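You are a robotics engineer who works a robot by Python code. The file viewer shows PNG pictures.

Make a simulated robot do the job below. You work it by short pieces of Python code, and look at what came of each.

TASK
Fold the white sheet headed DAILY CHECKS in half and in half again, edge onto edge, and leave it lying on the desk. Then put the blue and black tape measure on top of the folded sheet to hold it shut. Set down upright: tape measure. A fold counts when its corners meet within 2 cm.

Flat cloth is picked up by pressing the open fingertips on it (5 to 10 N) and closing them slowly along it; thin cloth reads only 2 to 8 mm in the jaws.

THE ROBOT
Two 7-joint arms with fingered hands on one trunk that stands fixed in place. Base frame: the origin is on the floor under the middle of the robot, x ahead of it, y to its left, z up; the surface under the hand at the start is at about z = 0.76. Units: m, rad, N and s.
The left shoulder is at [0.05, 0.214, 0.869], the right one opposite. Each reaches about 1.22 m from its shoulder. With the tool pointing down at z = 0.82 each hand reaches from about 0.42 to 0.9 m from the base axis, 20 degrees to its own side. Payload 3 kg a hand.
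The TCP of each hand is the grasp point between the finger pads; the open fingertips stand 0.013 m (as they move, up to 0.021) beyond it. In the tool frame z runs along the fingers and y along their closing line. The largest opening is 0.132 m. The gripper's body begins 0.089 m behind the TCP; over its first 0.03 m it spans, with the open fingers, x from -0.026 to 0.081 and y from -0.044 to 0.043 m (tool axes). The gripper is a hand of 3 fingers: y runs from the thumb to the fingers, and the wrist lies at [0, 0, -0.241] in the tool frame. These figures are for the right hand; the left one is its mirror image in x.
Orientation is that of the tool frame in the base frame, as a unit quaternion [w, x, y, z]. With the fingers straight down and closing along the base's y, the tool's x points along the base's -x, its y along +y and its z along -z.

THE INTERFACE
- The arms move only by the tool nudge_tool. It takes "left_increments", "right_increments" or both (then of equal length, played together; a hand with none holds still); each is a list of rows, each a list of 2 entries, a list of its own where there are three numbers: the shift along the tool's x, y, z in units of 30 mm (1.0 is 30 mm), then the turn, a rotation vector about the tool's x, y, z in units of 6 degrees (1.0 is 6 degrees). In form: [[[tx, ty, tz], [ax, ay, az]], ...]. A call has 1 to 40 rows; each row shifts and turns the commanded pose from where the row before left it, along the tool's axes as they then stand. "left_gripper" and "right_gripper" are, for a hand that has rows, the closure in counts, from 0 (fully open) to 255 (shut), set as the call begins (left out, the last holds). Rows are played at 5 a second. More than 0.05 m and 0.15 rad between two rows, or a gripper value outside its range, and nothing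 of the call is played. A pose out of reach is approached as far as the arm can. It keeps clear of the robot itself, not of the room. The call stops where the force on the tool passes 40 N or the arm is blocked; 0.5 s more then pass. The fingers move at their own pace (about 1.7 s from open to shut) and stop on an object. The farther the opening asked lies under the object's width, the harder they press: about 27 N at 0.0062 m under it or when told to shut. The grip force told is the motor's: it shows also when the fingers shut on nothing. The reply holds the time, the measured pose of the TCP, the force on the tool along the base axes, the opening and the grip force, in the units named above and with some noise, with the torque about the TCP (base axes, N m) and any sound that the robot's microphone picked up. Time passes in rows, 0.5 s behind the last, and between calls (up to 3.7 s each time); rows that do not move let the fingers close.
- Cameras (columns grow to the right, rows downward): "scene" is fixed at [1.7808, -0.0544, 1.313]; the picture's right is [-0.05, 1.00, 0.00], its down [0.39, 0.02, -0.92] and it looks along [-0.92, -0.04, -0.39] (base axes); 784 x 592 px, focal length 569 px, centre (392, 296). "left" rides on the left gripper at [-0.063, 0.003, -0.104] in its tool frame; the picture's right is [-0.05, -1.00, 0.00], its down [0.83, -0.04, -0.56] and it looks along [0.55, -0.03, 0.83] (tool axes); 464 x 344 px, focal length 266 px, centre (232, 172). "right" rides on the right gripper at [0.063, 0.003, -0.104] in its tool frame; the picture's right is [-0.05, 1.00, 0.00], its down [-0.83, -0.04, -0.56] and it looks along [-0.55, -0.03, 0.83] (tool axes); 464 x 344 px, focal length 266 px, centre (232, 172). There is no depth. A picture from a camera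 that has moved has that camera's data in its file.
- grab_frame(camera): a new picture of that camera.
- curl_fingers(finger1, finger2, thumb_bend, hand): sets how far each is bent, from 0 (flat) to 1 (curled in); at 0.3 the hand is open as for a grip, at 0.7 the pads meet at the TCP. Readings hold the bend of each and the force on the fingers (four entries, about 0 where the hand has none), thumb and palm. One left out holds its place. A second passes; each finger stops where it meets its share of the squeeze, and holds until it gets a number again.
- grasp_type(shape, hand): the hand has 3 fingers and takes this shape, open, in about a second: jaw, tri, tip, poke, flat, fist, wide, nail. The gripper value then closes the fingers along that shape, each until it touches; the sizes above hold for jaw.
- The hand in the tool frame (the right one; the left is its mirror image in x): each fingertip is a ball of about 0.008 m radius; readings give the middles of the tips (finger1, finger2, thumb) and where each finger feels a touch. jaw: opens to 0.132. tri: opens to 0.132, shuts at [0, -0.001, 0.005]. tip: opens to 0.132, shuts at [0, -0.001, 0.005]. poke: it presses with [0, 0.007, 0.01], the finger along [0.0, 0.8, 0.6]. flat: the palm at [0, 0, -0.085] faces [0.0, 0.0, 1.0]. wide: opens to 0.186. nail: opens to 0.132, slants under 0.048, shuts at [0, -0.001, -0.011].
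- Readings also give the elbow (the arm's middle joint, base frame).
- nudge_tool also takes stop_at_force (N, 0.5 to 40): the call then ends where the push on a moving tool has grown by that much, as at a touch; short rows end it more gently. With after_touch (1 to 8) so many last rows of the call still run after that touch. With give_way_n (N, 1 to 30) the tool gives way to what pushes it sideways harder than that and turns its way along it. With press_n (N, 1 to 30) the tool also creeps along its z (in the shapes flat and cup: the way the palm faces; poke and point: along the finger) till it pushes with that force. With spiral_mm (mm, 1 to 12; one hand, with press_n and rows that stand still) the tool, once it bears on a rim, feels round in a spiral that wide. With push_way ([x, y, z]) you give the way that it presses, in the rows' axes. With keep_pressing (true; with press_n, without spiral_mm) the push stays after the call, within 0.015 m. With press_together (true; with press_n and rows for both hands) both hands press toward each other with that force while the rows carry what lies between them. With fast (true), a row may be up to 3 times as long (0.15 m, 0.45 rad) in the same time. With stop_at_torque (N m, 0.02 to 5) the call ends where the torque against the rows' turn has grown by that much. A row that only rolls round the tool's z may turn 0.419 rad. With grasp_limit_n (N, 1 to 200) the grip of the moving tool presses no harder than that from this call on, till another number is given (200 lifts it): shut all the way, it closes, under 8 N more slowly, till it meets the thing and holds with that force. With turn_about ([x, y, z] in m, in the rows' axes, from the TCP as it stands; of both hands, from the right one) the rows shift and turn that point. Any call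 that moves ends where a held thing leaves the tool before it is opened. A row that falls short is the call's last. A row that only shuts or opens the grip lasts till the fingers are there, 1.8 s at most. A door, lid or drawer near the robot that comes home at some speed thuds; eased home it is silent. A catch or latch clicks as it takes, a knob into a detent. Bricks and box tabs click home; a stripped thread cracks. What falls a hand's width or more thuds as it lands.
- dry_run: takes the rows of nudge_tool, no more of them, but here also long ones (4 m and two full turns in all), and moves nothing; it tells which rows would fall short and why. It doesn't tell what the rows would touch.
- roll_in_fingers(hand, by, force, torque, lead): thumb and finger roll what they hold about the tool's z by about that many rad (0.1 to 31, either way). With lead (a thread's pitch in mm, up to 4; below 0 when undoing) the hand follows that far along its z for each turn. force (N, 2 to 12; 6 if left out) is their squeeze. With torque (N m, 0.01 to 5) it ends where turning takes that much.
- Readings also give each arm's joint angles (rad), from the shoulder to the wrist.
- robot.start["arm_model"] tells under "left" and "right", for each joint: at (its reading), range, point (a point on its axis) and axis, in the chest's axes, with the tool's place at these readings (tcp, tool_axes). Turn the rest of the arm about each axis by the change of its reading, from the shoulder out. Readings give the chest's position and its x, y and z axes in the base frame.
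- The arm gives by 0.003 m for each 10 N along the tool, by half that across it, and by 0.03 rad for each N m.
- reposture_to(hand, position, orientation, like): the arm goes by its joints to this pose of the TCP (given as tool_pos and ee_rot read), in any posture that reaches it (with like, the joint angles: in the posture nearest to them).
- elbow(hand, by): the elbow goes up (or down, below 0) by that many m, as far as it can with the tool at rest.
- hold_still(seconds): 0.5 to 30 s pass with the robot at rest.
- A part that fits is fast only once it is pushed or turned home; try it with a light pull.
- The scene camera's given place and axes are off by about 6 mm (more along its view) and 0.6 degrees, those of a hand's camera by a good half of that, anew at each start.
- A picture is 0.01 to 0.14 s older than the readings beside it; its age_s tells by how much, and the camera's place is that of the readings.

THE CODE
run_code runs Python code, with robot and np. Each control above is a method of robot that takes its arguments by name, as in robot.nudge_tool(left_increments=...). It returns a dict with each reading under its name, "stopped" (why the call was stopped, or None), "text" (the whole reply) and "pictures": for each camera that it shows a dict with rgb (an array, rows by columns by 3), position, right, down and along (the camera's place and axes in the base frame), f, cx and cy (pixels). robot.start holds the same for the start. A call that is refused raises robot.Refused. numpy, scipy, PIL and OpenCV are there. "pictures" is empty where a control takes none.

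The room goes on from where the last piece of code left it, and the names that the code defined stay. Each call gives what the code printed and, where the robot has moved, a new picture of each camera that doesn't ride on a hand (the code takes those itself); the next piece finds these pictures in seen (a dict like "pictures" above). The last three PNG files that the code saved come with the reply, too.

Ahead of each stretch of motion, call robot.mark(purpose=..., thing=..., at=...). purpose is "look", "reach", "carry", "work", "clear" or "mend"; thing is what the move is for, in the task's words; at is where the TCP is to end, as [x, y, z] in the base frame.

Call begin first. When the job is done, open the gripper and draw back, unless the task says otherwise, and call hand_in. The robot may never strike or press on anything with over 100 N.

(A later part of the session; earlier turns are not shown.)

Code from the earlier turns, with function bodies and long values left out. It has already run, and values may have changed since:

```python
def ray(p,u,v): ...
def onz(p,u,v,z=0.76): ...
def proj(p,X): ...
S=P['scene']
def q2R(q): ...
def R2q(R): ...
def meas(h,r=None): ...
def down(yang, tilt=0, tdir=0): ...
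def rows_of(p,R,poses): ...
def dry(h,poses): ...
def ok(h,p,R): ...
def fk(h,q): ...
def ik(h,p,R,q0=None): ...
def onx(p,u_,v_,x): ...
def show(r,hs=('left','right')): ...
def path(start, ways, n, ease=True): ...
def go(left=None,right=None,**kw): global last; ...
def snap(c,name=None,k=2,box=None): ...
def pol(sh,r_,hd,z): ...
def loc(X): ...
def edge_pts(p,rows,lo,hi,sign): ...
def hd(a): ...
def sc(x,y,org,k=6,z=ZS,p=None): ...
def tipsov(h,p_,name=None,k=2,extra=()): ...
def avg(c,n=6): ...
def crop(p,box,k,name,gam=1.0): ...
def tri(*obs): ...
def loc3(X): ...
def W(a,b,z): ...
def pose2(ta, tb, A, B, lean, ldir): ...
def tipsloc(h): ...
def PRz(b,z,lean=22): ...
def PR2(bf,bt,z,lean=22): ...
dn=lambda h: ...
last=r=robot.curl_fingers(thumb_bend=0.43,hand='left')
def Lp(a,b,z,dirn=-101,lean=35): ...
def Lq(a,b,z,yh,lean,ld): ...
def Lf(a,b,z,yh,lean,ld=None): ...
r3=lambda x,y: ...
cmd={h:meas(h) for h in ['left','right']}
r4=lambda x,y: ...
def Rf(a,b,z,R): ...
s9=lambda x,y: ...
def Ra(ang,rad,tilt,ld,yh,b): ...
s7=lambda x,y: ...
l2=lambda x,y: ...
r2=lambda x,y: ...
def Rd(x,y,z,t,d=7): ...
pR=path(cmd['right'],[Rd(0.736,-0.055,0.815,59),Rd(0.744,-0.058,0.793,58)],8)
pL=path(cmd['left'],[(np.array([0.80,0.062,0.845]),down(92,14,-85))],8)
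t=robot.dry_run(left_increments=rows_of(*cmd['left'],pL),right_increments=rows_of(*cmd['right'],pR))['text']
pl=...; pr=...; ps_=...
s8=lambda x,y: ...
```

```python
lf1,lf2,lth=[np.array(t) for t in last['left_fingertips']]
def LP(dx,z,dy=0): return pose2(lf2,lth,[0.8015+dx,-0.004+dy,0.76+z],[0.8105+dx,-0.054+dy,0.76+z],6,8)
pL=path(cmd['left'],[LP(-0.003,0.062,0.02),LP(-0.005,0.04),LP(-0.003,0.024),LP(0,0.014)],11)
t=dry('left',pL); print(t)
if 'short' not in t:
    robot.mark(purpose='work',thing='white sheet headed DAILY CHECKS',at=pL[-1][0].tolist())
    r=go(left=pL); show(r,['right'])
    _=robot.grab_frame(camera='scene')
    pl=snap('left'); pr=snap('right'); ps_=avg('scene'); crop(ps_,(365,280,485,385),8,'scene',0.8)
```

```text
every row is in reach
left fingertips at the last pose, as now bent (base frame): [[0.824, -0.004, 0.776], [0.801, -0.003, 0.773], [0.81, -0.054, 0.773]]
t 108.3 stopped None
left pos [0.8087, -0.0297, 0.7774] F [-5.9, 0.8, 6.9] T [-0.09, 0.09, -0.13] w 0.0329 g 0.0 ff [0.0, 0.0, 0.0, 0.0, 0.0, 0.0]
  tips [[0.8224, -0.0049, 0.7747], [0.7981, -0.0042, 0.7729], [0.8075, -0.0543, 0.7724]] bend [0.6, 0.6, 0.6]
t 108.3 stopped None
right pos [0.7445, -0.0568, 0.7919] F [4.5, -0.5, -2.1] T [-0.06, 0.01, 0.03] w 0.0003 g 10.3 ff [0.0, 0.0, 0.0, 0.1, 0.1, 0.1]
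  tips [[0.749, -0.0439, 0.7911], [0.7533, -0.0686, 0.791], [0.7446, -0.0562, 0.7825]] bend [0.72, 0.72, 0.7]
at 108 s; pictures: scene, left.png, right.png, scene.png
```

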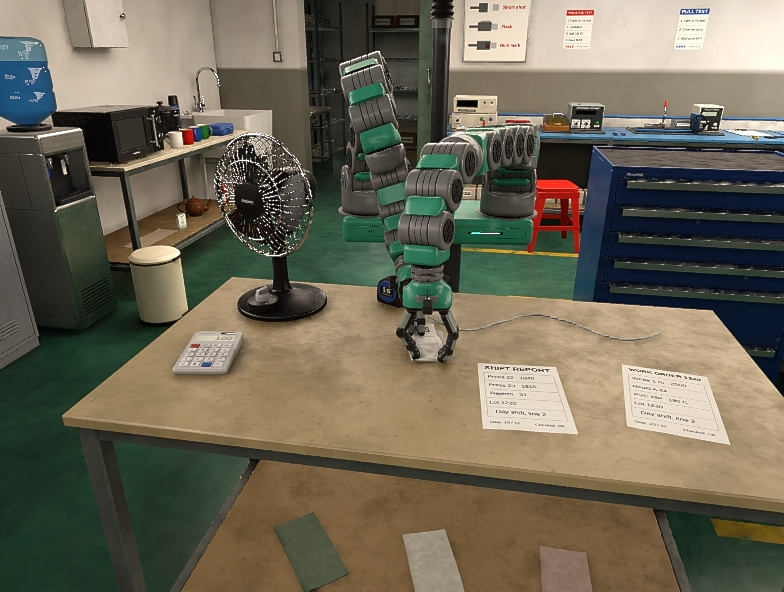

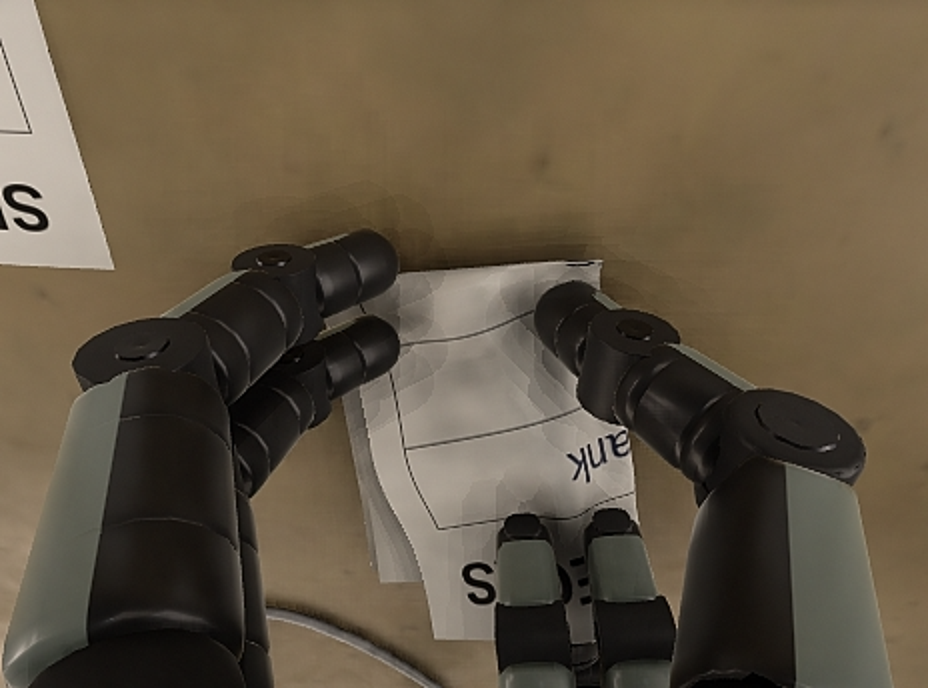

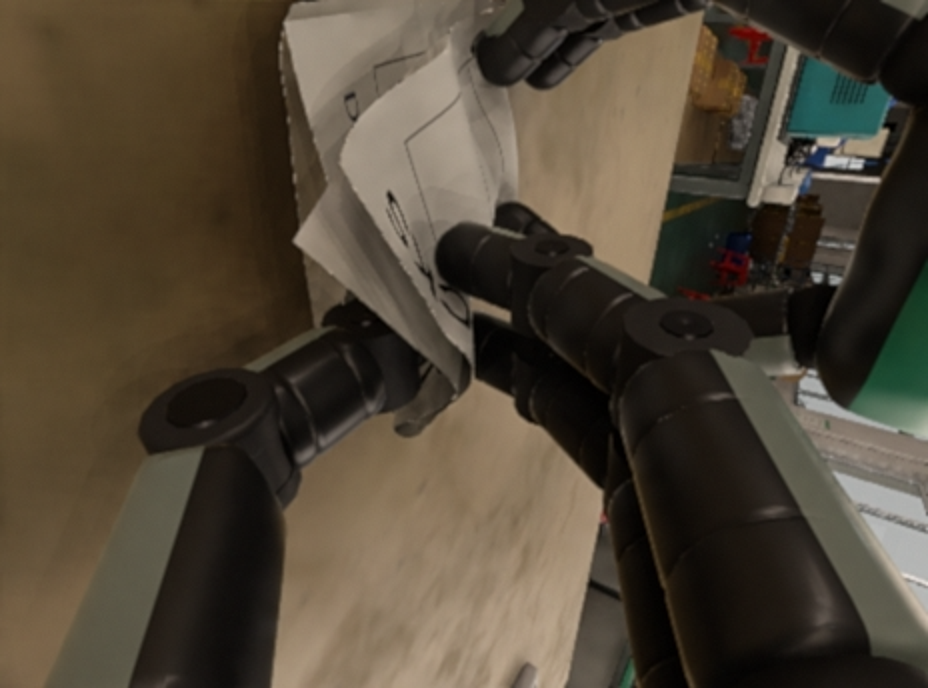

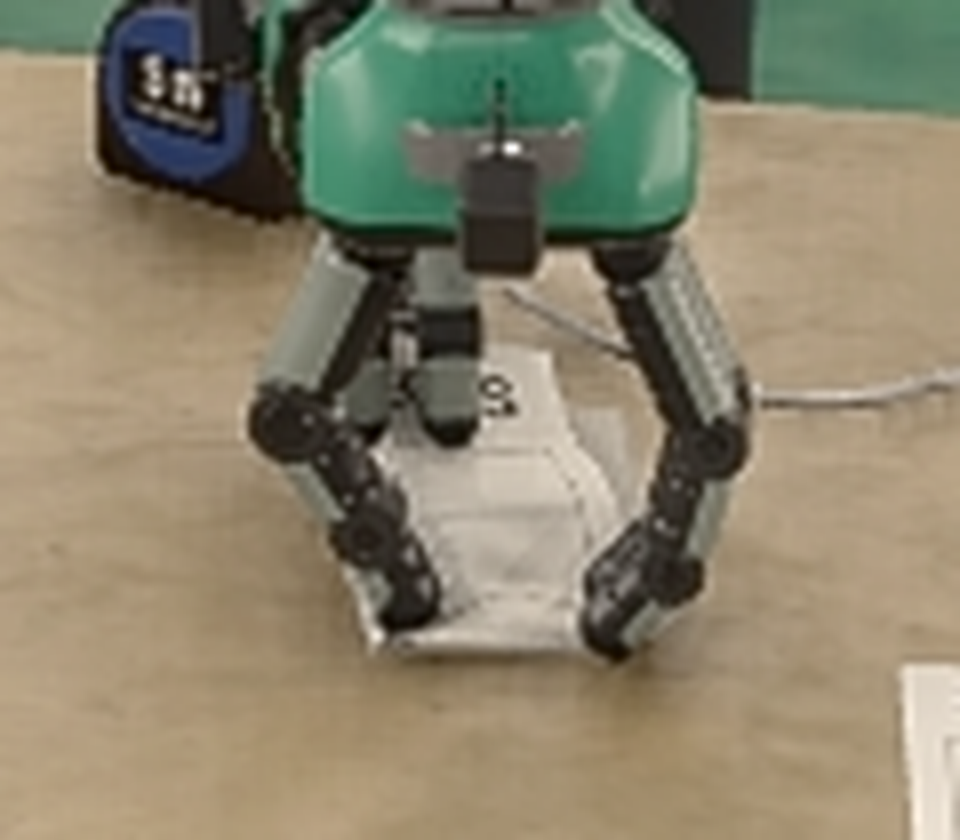

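```python
r=go(right=[cmd['right']]*2,right_gripper=232); show(r,['left'])
r=go(left=[cmd['left']]*5,press_n=18,push_way=dn('left'),keep_pressing=True); show(r,['right'])
_=robot.grab_frame(camera='scene')
pl=snap('left'); pr=snap('right'); ps_=avg('scene'); crop(ps_,(365,280,485,385),8,'scene',0.8)
```

```text
t 110.5 stopped None
right pos [0.7444, -0.0582, 0.7925] F [0.4, 0.3, 0.7] T [0.02, -0.02, 0.01] w 0.0145 g 0.0 ff [0.0, 0.0, 0.0, 0.1, 0.0, 0.0]
  tips [[0.7545, -0.0448, 0.8022], [0.7575, -0.0685, 0.8017], [0.74, -0.0579, 0.7769]] bend [0.66, 0.67, 0.66]
t 110.5 stopped None
left pos [0.8108, -0.0285, 0.776] F [-1.4, 0.8, 7.2] T [-0.12, 0.03, -0.02] w 0.0329 g 0.0 ff [0.0, 0.0, 0.0, 0.0, 0.0, 0.0]
  tips [[0.8244, -0.0036, 0.7733], [0.8001, -0.003, 0.7714], [0.8102, -0.0537, 0.7705]] bend [0.6, 0.6, 0.6]
t 112.0 stopped None
left pos [0.8111, -0.0299, 0.7746] F [-3.3, 0.7, 18.0] T [-0.36, 0.08, -0.1] w 0.0342 g 0.1 ff [0.0, 0.0, 0.1, 0.1, 3.5, 0.0]
  tips [[0.8247, -0.0051, 0.7716], [0.8009, -0.0032, 0.7692], [0.8104, -0.0555, 0.7698]] bend [0.6, 0.59, 0.6]
t 112.0 stopped None
right pos [0.7443, -0.0582, 0.7926] F [0.5, -0.1, -0.9] T [0.0, 0.01, -0.07] w 0.0145 g 0.1 ff [0.1, 0.0, 0.0, 0.0, 0.0, 0.1]
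  tips [[0.7544, -0.0448, 0.8023], [0.7574, -0.0685, 0.8018], [0.7399, -0.0579, 0.777]] bend [0.66, 0.67, 0.66]
at 112 s; pictures: scene, left.png, right.png, scene.png
```

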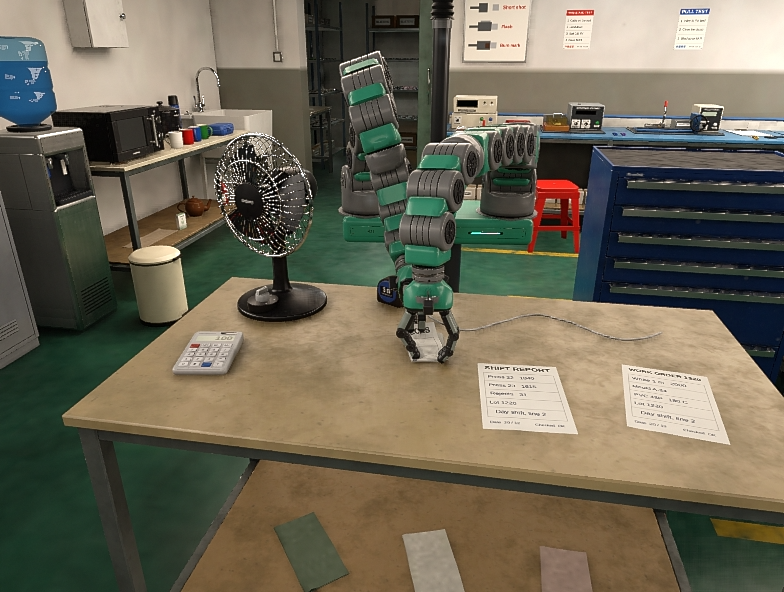

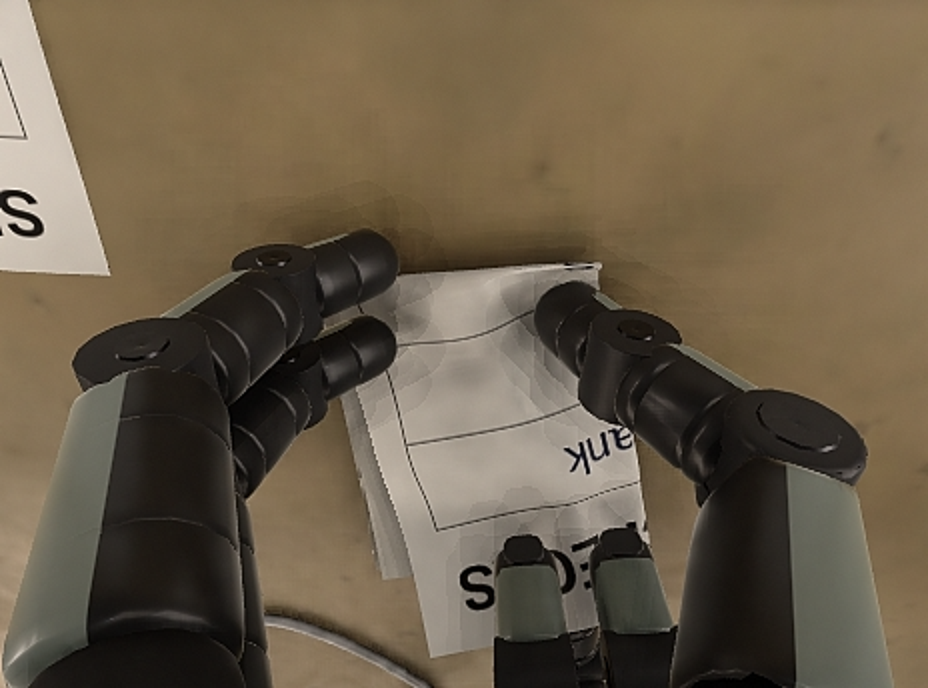

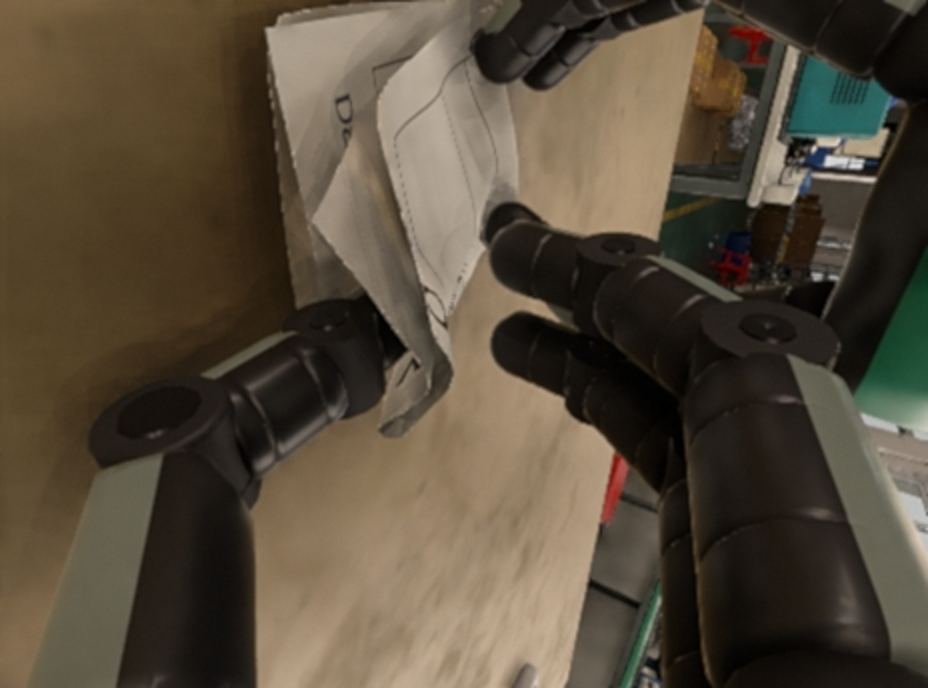

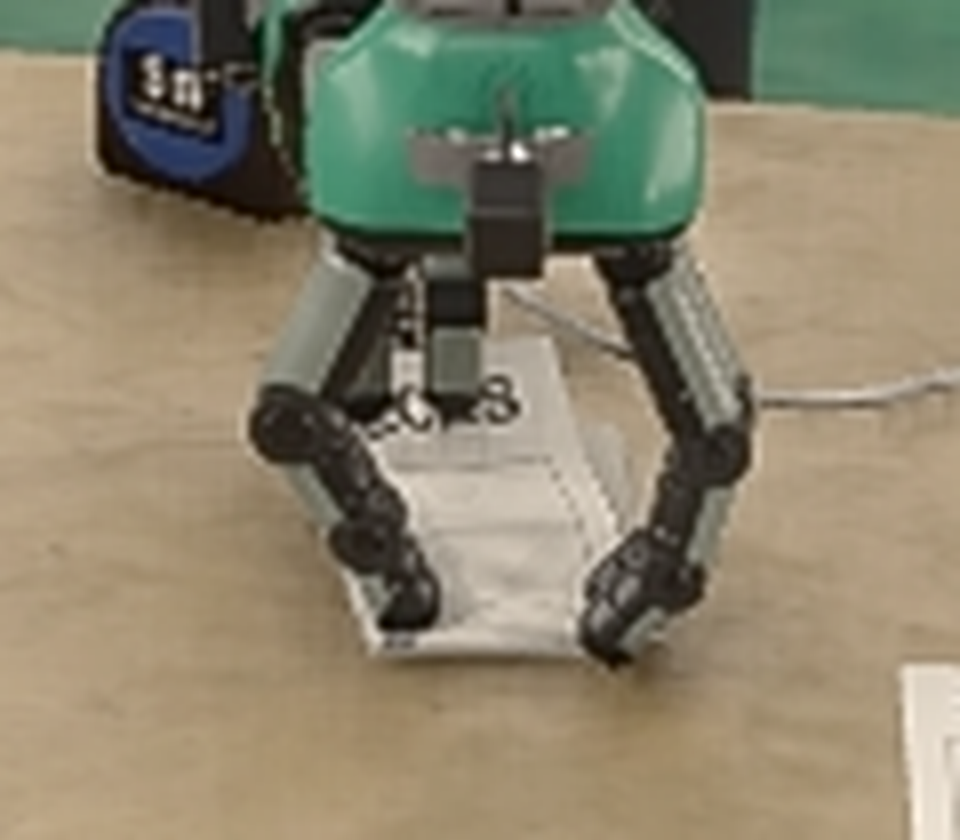

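```python
print(meas('right')); print(meas('left'))
p=avg('scene',4); crop(p,(280,250,500,430),4,'a.png')
pr=snap('right',k=2); pl=snap('left',k=2)
```

```text
(array([ 0.7443, -0.0582,  0.7926]), array([[-0.1198,  0.5282,  0.8406],
       [ 0.9927,  0.0556,  0.1066],
       [ 0.0096,  0.8473, -0.5311]]))
(array([ 0.8111, -0.0299,  0.7746]), array([[-0.9942,  0.0544,  0.0928],
       [ 0.0575,  0.9979,  0.0314],
       [-0.0909,  0.0365, -0.9952]]))
at 112 s; pictures: a.png.png, right.png, left.png
```

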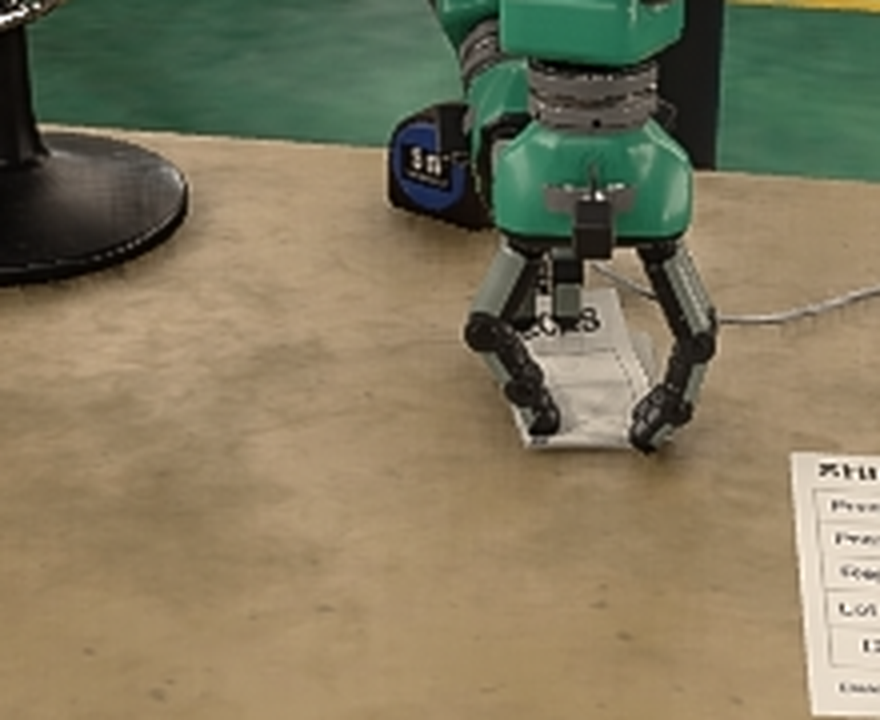

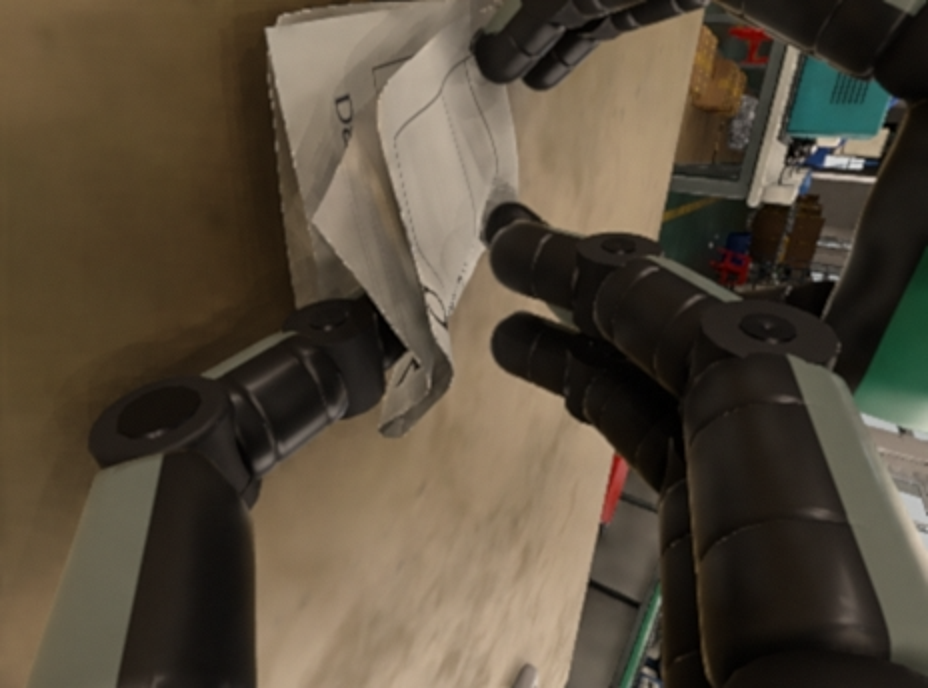

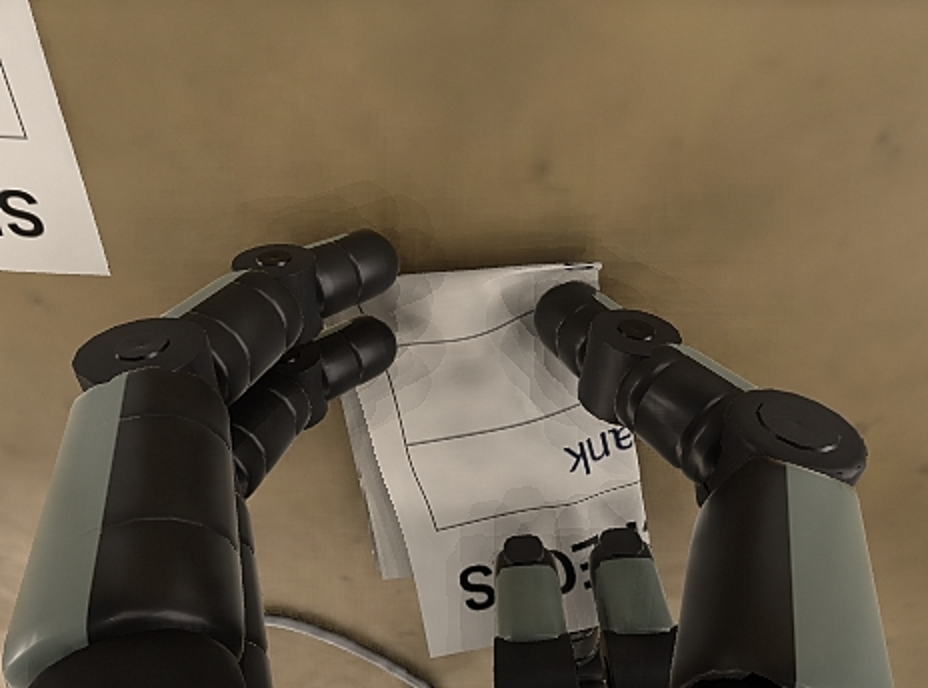

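```python
cmd['right']=meas('right')
ways=[(np.array([0.722,-0.061,0.797]),down(7,55,7)),(np.array([0.698,-0.064,0.807]),down(7,50,7)),(np.array([0.675,-0.068,0.835]),down(5,40,7)),(np.array([0.655,-0.075,0.875]),down(0,28,7))]
ps=path(cmd['right'],ways,16)
t=dry('right',ps); print(t[:600])
if 'short' not in t:
    robot.mark(purpose='clear',thing='white sheet headed DAILY CHECKS',at=[0.655,-0.075,0.875])
    go(right=ps)
    robot.grab_frame(camera='scene')
    p=avg('scene',4); crop(p,(280,250,500,430),4,'a')
    pr=snap('right',k=2); pl=snap('left',k=2)
```

```text
every row is in reach
right fingertips at the last pose, as now bent (base frame): [[0.668, -0.061, 0.878], [0.669, -0.085, 0.877], [0.642, -0.073, 0.865]]
t 115.8 stopped None
right pos [0.6535, -0.0743, 0.8742] F [0.2, 1.1, -0.3] T [0.02, 0.01, 0.0] w 0.0127 g 0.0 ff [0.1, 0.0, 0.0, 0.0, 0.0, 0.1]
  tips [[0.669, -0.062, 0.8774], [0.669, -0.0869, 0.8744], [0.6419, -0.0732, 0.863]] bend [0.66, 0.66, 0.66]
at 116 s; pictures: scene, a.png, right.png, left.png
```

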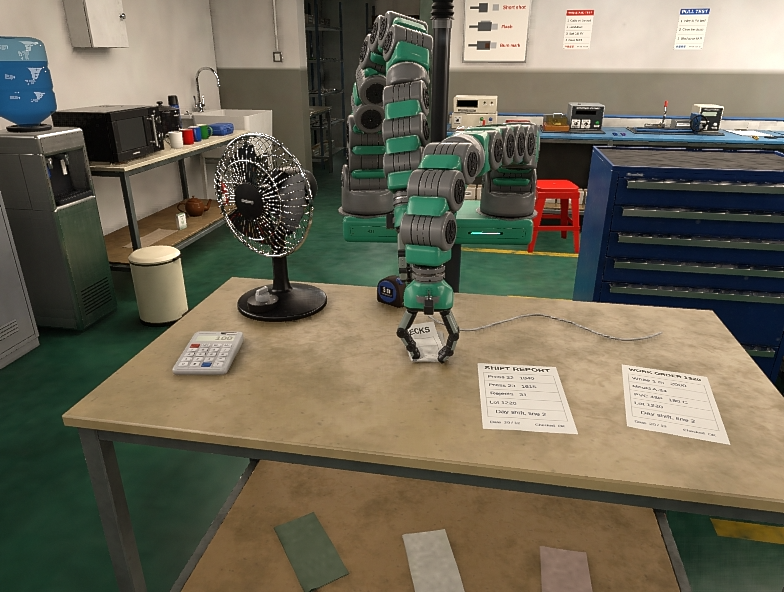

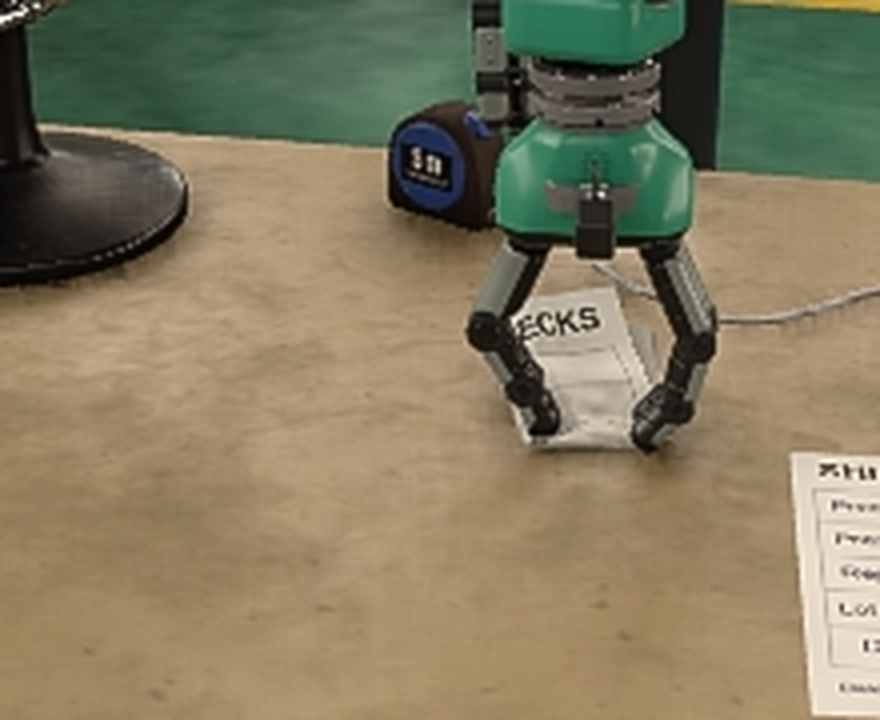

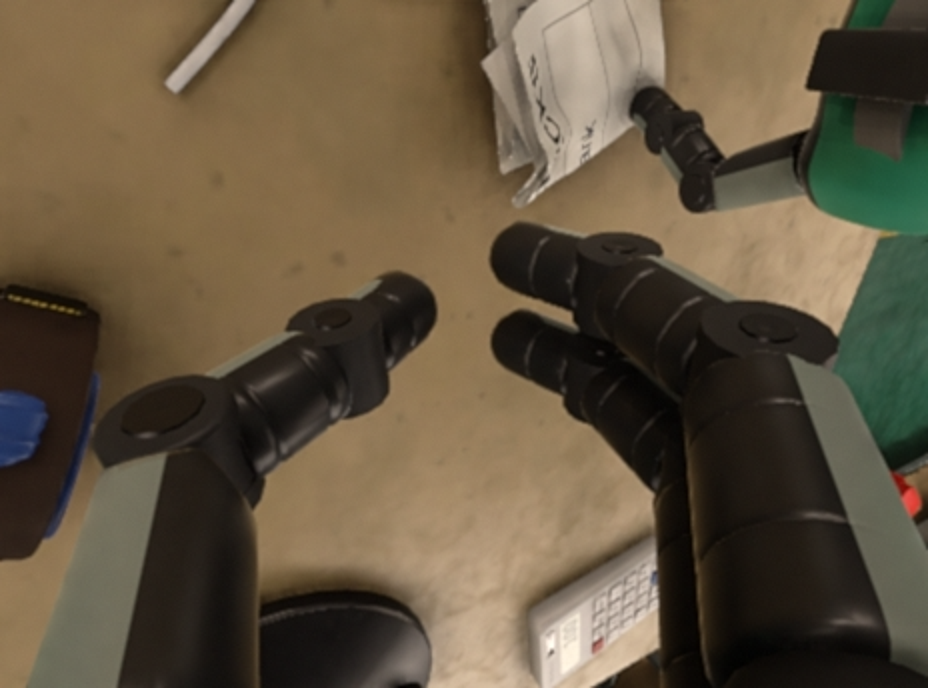

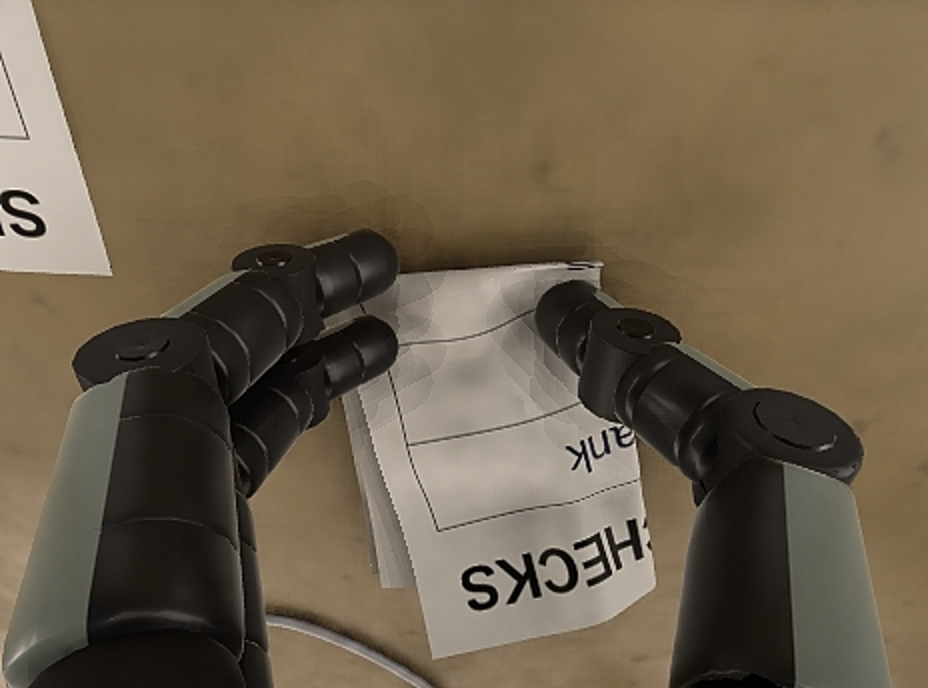

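```python
PR=avg('right',6); PL=avg('left',6); PS=avg('scene',8)
crop(PR,(220,0,350,120),8,'r'); crop(PL,(150,110,350,344),4,'l'); crop(PS,(395,305,465,370),14,'s')
```

```text
at 116 s; pictures: r.png, l.png, s.png
```

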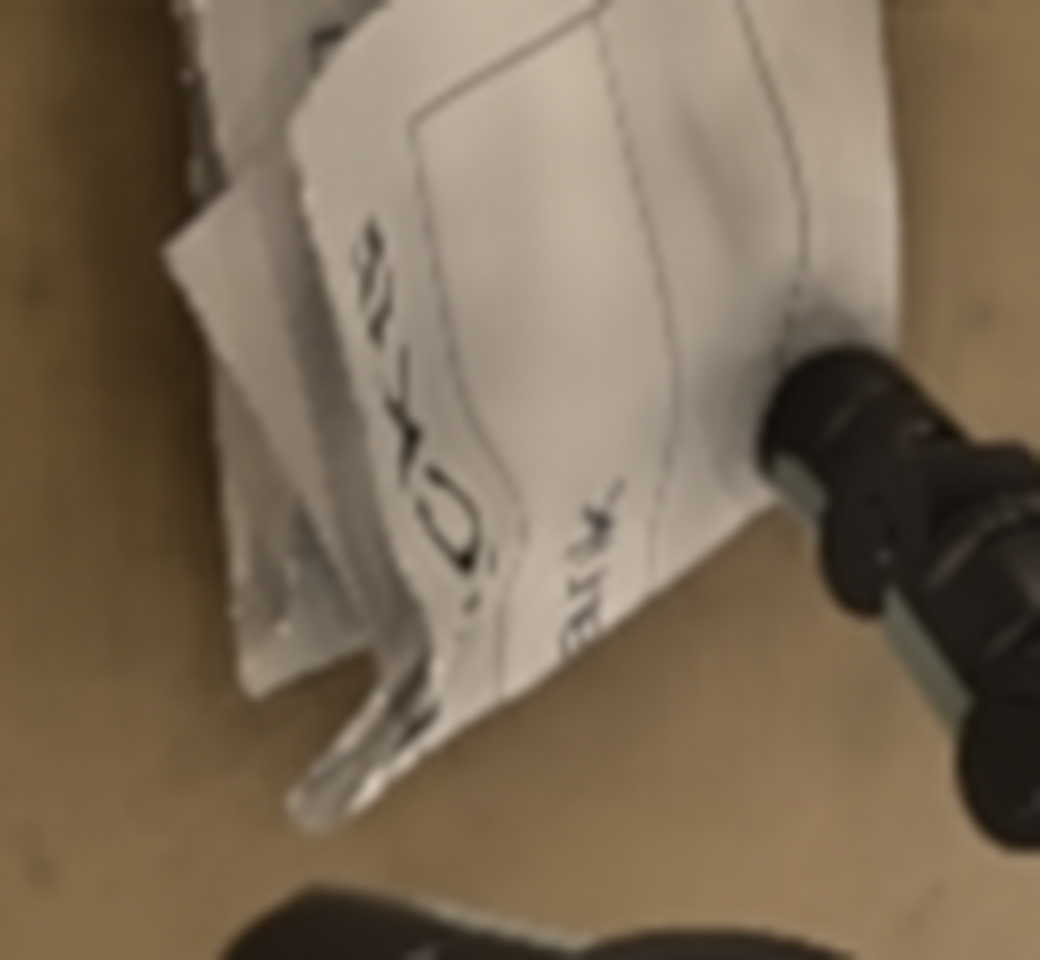

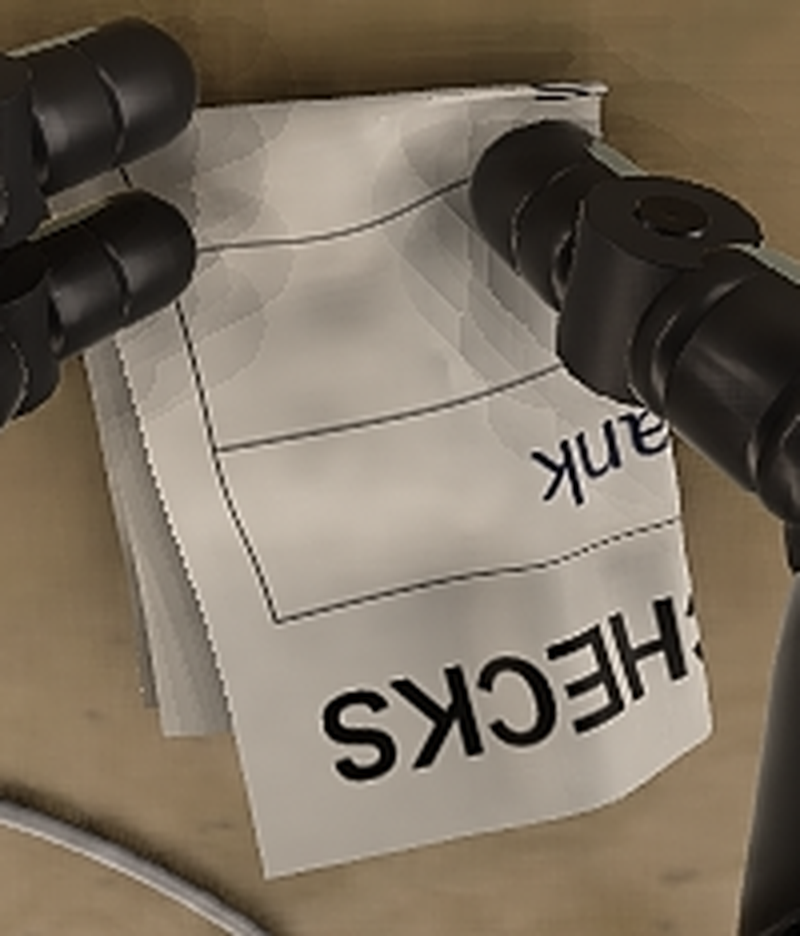

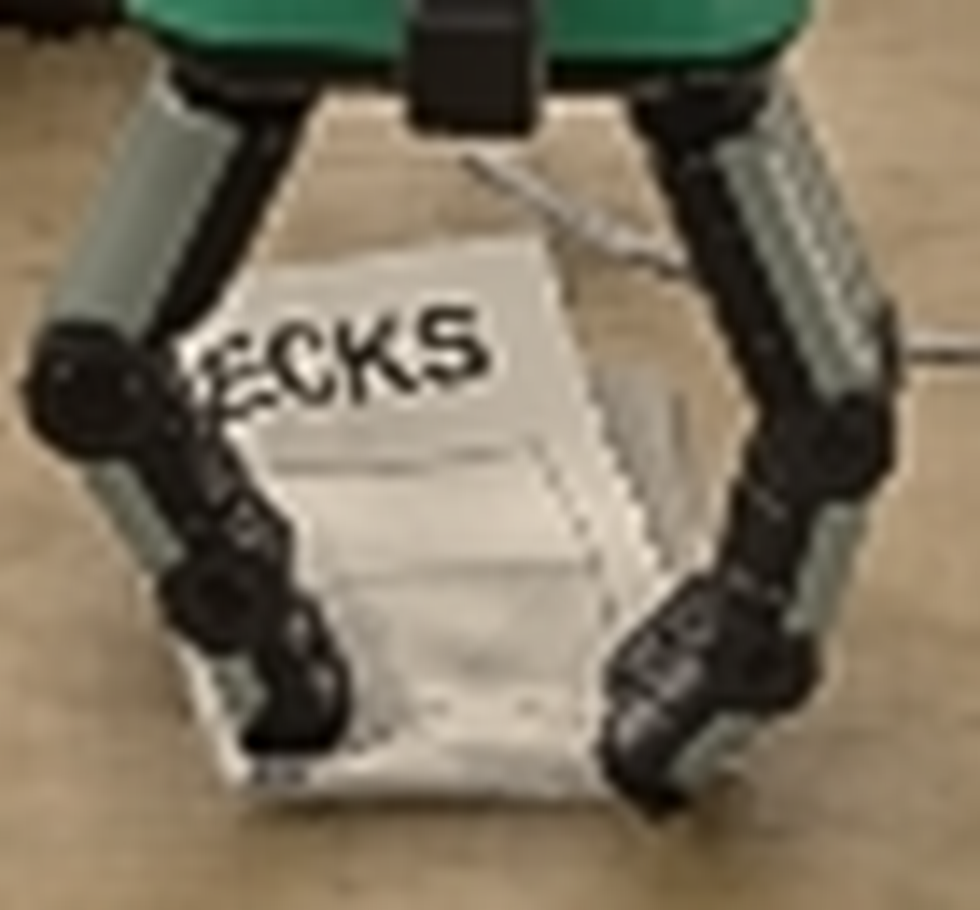

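```python
r_=lambda x,y:(PR,220+x/8,y/8); l_=lambda x,y:(PL,150+x/4,110+y/4); s_=lambda x,y:(PS,395+x/14,305+y/14)
print('outer header open corner',tri(r_(288,128),l_(266,878)), tri(r_(288,128),l_(266,878),s_(540,230)))
print('header crease corner',tri(r_(315,830),l_(712,735)))
for z in (0.765,0.775,0.785):
    print(z,'inner header corner',onz(*r_(162,250),z).round(4),'foot crease',onz(*r_(252,697),z).round(4),'foot open a',onz(*l_(162,737),z).round(4),'b',onz(*l_(142,705),z).round(4))
print('foot open', tri(l_(162,737),s_(660,365)),tri(l_(142,705),s_(685,395)))
print('hinge crease end',onz(*l_(606,88),0.766),tri(l_(606,88),s_(228,785)))
print('hinge mid',onz(*l_(200,106),0.764))
```

```text
outer header open corner (array([ 0.7157, -0.0199,  0.7966]), [array([-0.1,  1.7]), array([-1.8, -0.1])]) (array([ 0.7149, -0.02  ,  0.7981]), [array([0.2, 1.9]), array([-1.9,  3.5]), array([0. , 0.8])])
header crease corner (array([ 0.7276, -0.0841,  0.781 ]), [array([0.2, 0.6]), array([-1. , -0.3])])
0.765 inner header corner [ 0.7209 -0.0288  0.765 ] foot crease [ 0.7297 -0.073   0.765 ] foot open a [0.7023 0.     0.765 ] b [0.7103 0.0028 0.765 ]
0.775 inner header corner [ 0.7154 -0.0282  0.775 ] foot crease [ 0.7237 -0.0702  0.775 ] foot open a [ 0.7157 -0.0027  0.775 ] b [ 0.7231 -0.0002  0.775 ]
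0.785 inner header corner [ 0.7098 -0.0276  0.785 ] foot crease [ 0.7177 -0.0674  0.785 ] foot open a [ 0.7292 -0.0055  0.785 ] b [ 0.7359 -0.0032  0.785 ]
foot open (array([ 0.7231, -0.0032,  0.7814]), [array([-2. ,  1.3]), array([-0.6,  0.3])]) (array([0.7248, 0.0005, 0.7773]), [array([-2.1,  1.4]), array([-0.6,  0.4])])
hinge crease end [ 0.8203 -0.0613  0.766 ] (array([ 0.8193, -0.0629,  0.7639]), [array([2.4, 0.6]), array([0.5, 0.2])])
hinge mid [ 0.8169 -0.0134  0.764 ]
at 116 s; pictures: none, as the robot has not moved
```

```python
p0,R0=np.array([0.7443,-0.0582,0.7926]),np.array([[-0.1198,0.5282,0.8406],[0.9927,0.0556,0.1066],[0.0096,0.8473,-0.5311]])
p1,R1=meas('right')
def recam(P,p1,R1,p0,R0):
    Q=dict(P); M=R0@R1.T
    Q['position']=p0+M@(np.array(P['position'])-p1)
    for k in ('right','down','along'): Q[k]=M@np.array(P[k])
    return Q
P0=recam(PR,p1,R1,p0,R0)
o_=lambda x,y:(P0,x/2,y/2)
print('inner header',tri(o_(313,222),r_(162,250)))
print('outer header',tri(o_(378,92),r_(288,128)),tri(o_(378,92),r_(288,128),l_(266,878)))
print('header crease',tri(o_(392,436),r_(315,830)))
print('foot a',tri(o_(267,29),l_(162,737)),tri(o_(267,29),l_(162,737),s_(660,365)))
print('foot b',tri(o_(279,15),l_(142,705)))
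for nm,xy in dict(gap=(50,215),gap2=(125,175),e1=(115,340),low1=(85,350),l3=(200,250),l2=(215,452),l1=(278,621)).items():
    print(nm,[onz(*l_(*xy),z).round(4)[:2].tolist() for z in (0.763,0.77,0.78)])
print('table corner',tri(l_(278,621),r_(412,122)))
crop(PL,(130,120,230,220),10,'l',0.8)
crop(S,(330,300,520,440),5,'s0')
```

```text
inner header (array([ 0.7084, -0.0276,  0.7872]), [array([ 0.4, -0.6]), array([-0.2,  0.3])])
outer header (array([ 0.7188, -0.0144,  0.7925]), [array([-0.1, 16.7]), array([ 0.4, -8.1])]) (array([ 0.7155, -0.0165,  0.7962]), [array([ 2.6, 25.9]), array([-0.8, -4.3]), array([-7.9, -0.8])])
header crease (array([ 0.7264, -0.0825,  0.7834]), [array([-0.9,  0.8]), array([ 0.5, -0.4])])
foot a (array([ 0.7152, -0.002 ,  0.7746]), [array([-0. ,  2.4]), array([-1.,  0.])]) (array([ 0.7144, -0.0019,  0.776 ]), [array([0.9, 1.9]), array([-1.4,  2.8]), array([-0.1,  0.8])])
foot b (array([0.7199, 0.0007, 0.7725]), [array([-0. ,  0.6]), array([-0.3,  0. ])])
gap [[0.8014, 0.0071], [0.805, 0.0048], [0.8101, 0.0015]]
gap2 [[0.8072, -0.0032], [0.8104, -0.0049], [0.815, -0.0073]]
e1 [[0.7823, 0.0006], [0.7869, -0.0013], [0.7936, -0.0041]]
low1 [[0.7806, 0.0049], [0.7853, 0.0028], [0.7921, -0.0004]]
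l3 [[0.7966, -0.012], [0.8004, -0.0132], [0.8059, -0.0149]]
l2 [[0.763, -0.0122], [0.7688, -0.0134], [0.777, -0.0151]]
l1 [[0.7287, -0.0205], [0.7365, -0.0212], [0.7475, -0.0222]]
table corner (array([ 0.7427, -0.0207,  0.7756]), [array([-1.8, -0.1]), array([-0.1,  1.6])])
at 116 s; pictures: l.png, s0.png
```

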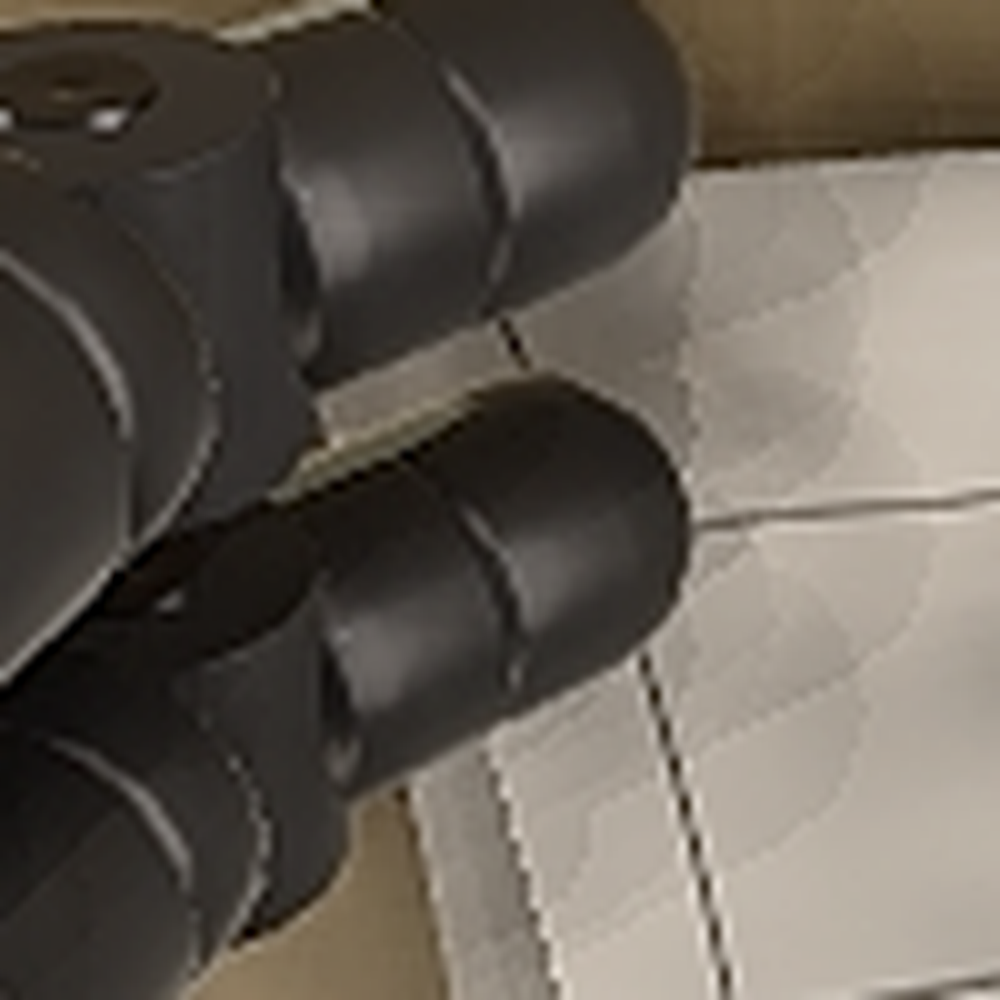

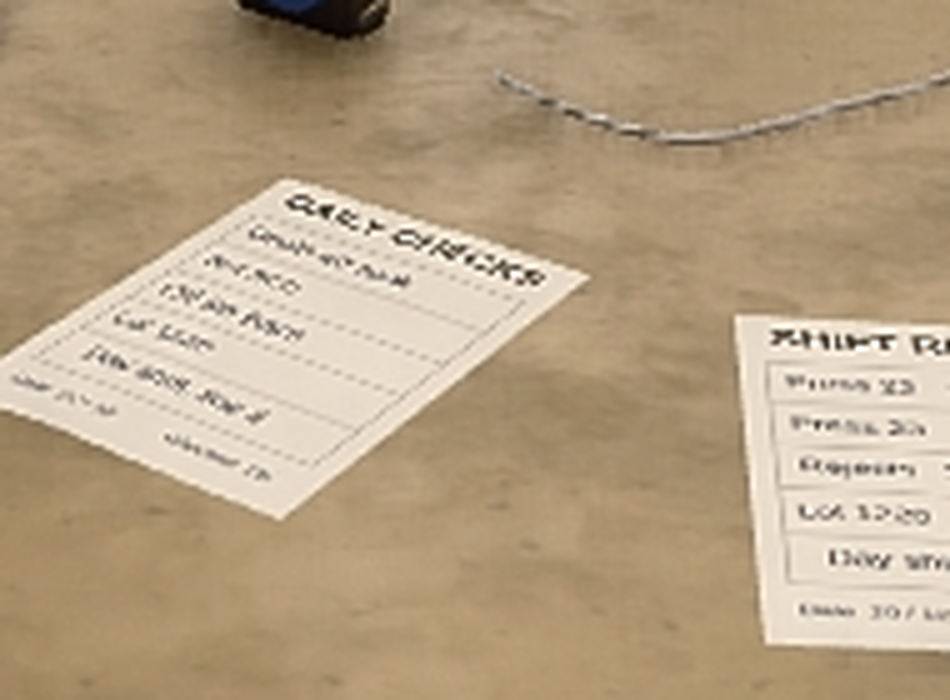

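```python
pR,RR=meas('right'); pL,RL=meas('left')
def toolpt(P,u,v,xpl,p,R):
    o=R.T@(np.array(P['position'])-p); d=R.T@ray(P,u,v); return o+d*(xpl-o[0])/d[0]
J={}
for nm,(u,v,x) in dict(f_mid=(618,247,0.021),f_prox=(768,327,0.022),t_mid=(332,320,0.009),t_prox=(160,415,0.010)).items():
    J[nm]=toolpt(PR,u/2,v/2,x,pR,RR); print(nm,J[nm].round(4))
print(last['right_fingertips'])
# left hand's small box in the left tool frame, from the right camera (assume on the plane y_tool=+-0.008)
for (u,v) in ((822,32),(808,90),(928,35),(928,105)):
    o=RL.T@(np.array(PR['position'])-pL); d=RL.T@ray(PR,u/2,v/2)
    for xx in (0.04,0.05):
        q=o+d*(xx-o[0])/d[0]; print((u,v),q.round(4),(pL+RL@q).round(4))
crop(PR,(330,0,464,140),6,'r',0.7)
```

```text
f_mid [ 0.021   0.0301 -0.0089]
f_prox [ 0.022   0.0431 -0.0405]
t_mid [ 0.009  -0.0266 -0.0109]
t_prox [ 0.01   -0.0478 -0.0397]
[[0.0123, 0.015, 0.005], [-0.0127, 0.014, 0.0064], [0.0007, -0.0155, 0.0046]]
(822, 32) [ 0.04    0.0065 -0.1006] [ 0.7624 -0.0236  0.8719]
(822, 32) [ 0.05    0.0066 -0.1083] [ 0.7517 -0.0231  0.8786]
(808, 90) [ 0.04   -0.007  -0.1016] [ 0.7615 -0.0371  0.8724]
(808, 90) [ 0.05   -0.0059 -0.1093] [ 0.7509 -0.0356  0.8791]
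(928, 35) [ 0.04    0.0062 -0.1262] [ 0.76   -0.0246  0.8973]
(928, 35) [ 0.05    0.0063 -0.1322] [ 0.7495 -0.0241  0.9023]
(928, 105) [ 0.04   -0.0073 -0.1319] [ 0.7587 -0.0383  0.9025]
(928, 105) [ 0.05   -0.0062 -0.1374] [ 0.7483 -0.0368  0.9071]
at 116 s; pictures: r.png
```

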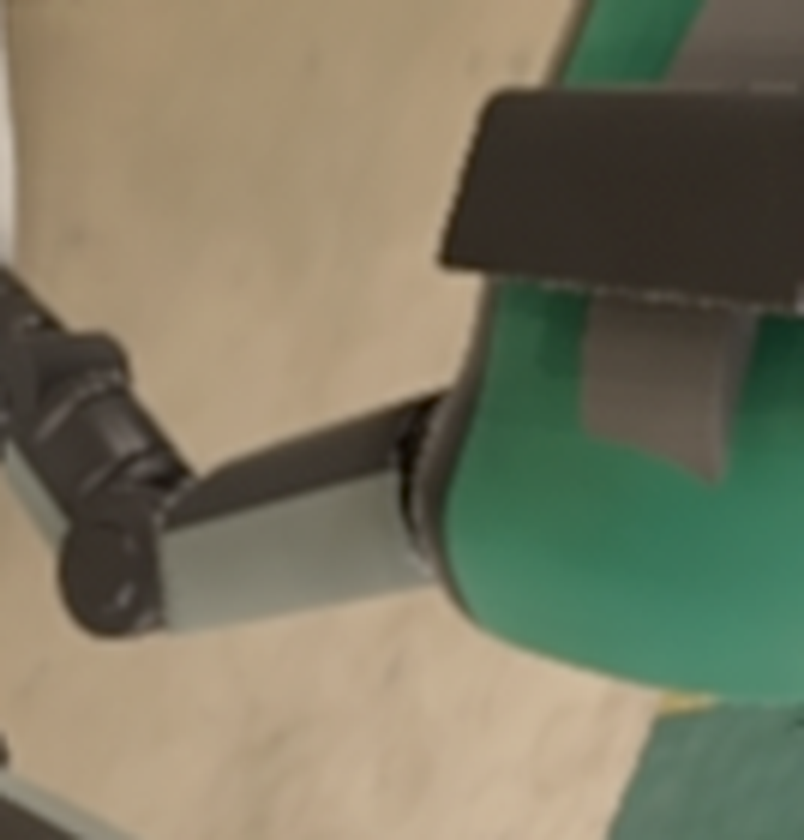

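```python
TH=np.array(last['right_fingertips'][2]); Rp=down(7,44,7)
TP=lambda x,y,z,R=Rp:(np.array([x,y,z])-R@TH,R)
ways=[TP(0.705,-0.068,0.835,down(5,38,7)),TP(0.736,-0.064,0.805),TP(0.740,-0.062,0.7745)]
ps=path(cmd['right'],ways,13)
t=dry('right',ps); print(t[:300])
if 'short' not in t:
    robot.mark(purpose='mend',thing='white sheet headed DAILY CHECKS',at=TP(0.739,-0.047,0.770)[0].round(4).tolist())
    go(right=ps)
    if not last['stopped']:
        a=snap('left',name='l0',k=2)
        ps=[cmd['right']]*3+path(cmd['right'],[TP(0.7385,-0.047,0.7745)],7)+[TP(0.7385,-0.047,0.7745)]
        go(right=ps,press_n=3,push_way=dn('right'),keep_pressing=True); show(last,['left'])
    robot.grab_frame(camera='scene')
    PR=avg('right',4); PL=avg('left',4); PS=avg('scene',4)
    crop(PR,(0,0,464,344),2,'r'); crop(PL,(150,110,350,344),4,'l')
```

```text
every row is in reach
right fingertips at the last pose, as now bent (base frame): [[0.761, -0.046, 0.797], [0.764, -0.07, 0.795], [0.741, -0.061, 0.777]]
t 119.0 stopped None
right pos [0.746, -0.0599, 0.7888] F [0.1, -0.7, 1.3] T [0.01, 0.02, 0.0] w 0.0117 g 0.1 ff [0.0, 0.1, 0.0, 0.0, 0.0, 0.0]
  tips [[0.7587, -0.046, 0.7956], [0.7619, -0.0708, 0.7939], [0.7393, -0.0605, 0.7763]] bend [0.66, 0.66, 0.67]
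t 121.5 stopped None
right pos [0.7444, -0.0455, 0.7848] F [0.3, 0.2, 0.1] T [-0.03, 0.0, 0.0] w 0.0132 g 0.1 ff [0.1, 0.0, 0.0, 0.0, 0.1, 0.0]
  tips [[0.7571, -0.0316, 0.7915], [0.7603, -0.0564, 0.7899], [0.7364, -0.0465, 0.7715]] bend [0.66, 0.66, 0.66]
t 121.5 stopped None
left pos [0.8115, -0.0299, 0.7754] F [-2.8, 0.8, 17.7] T [-0.36, 0.09, -0.08] w 0.0334 g 0.0 ff [0.0, 0.0, 0.1, 0.1, 3.9, 0.0]
  tips [[0.8251, -0.0051, 0.7725], [0.8003, -0.0032, 0.7695], [0.8103, -0.0553, 0.7706]] bend [0.6, 0.6, 0.6]
at 122 s; pictures: scene, l0.png, r.png, l.png
```

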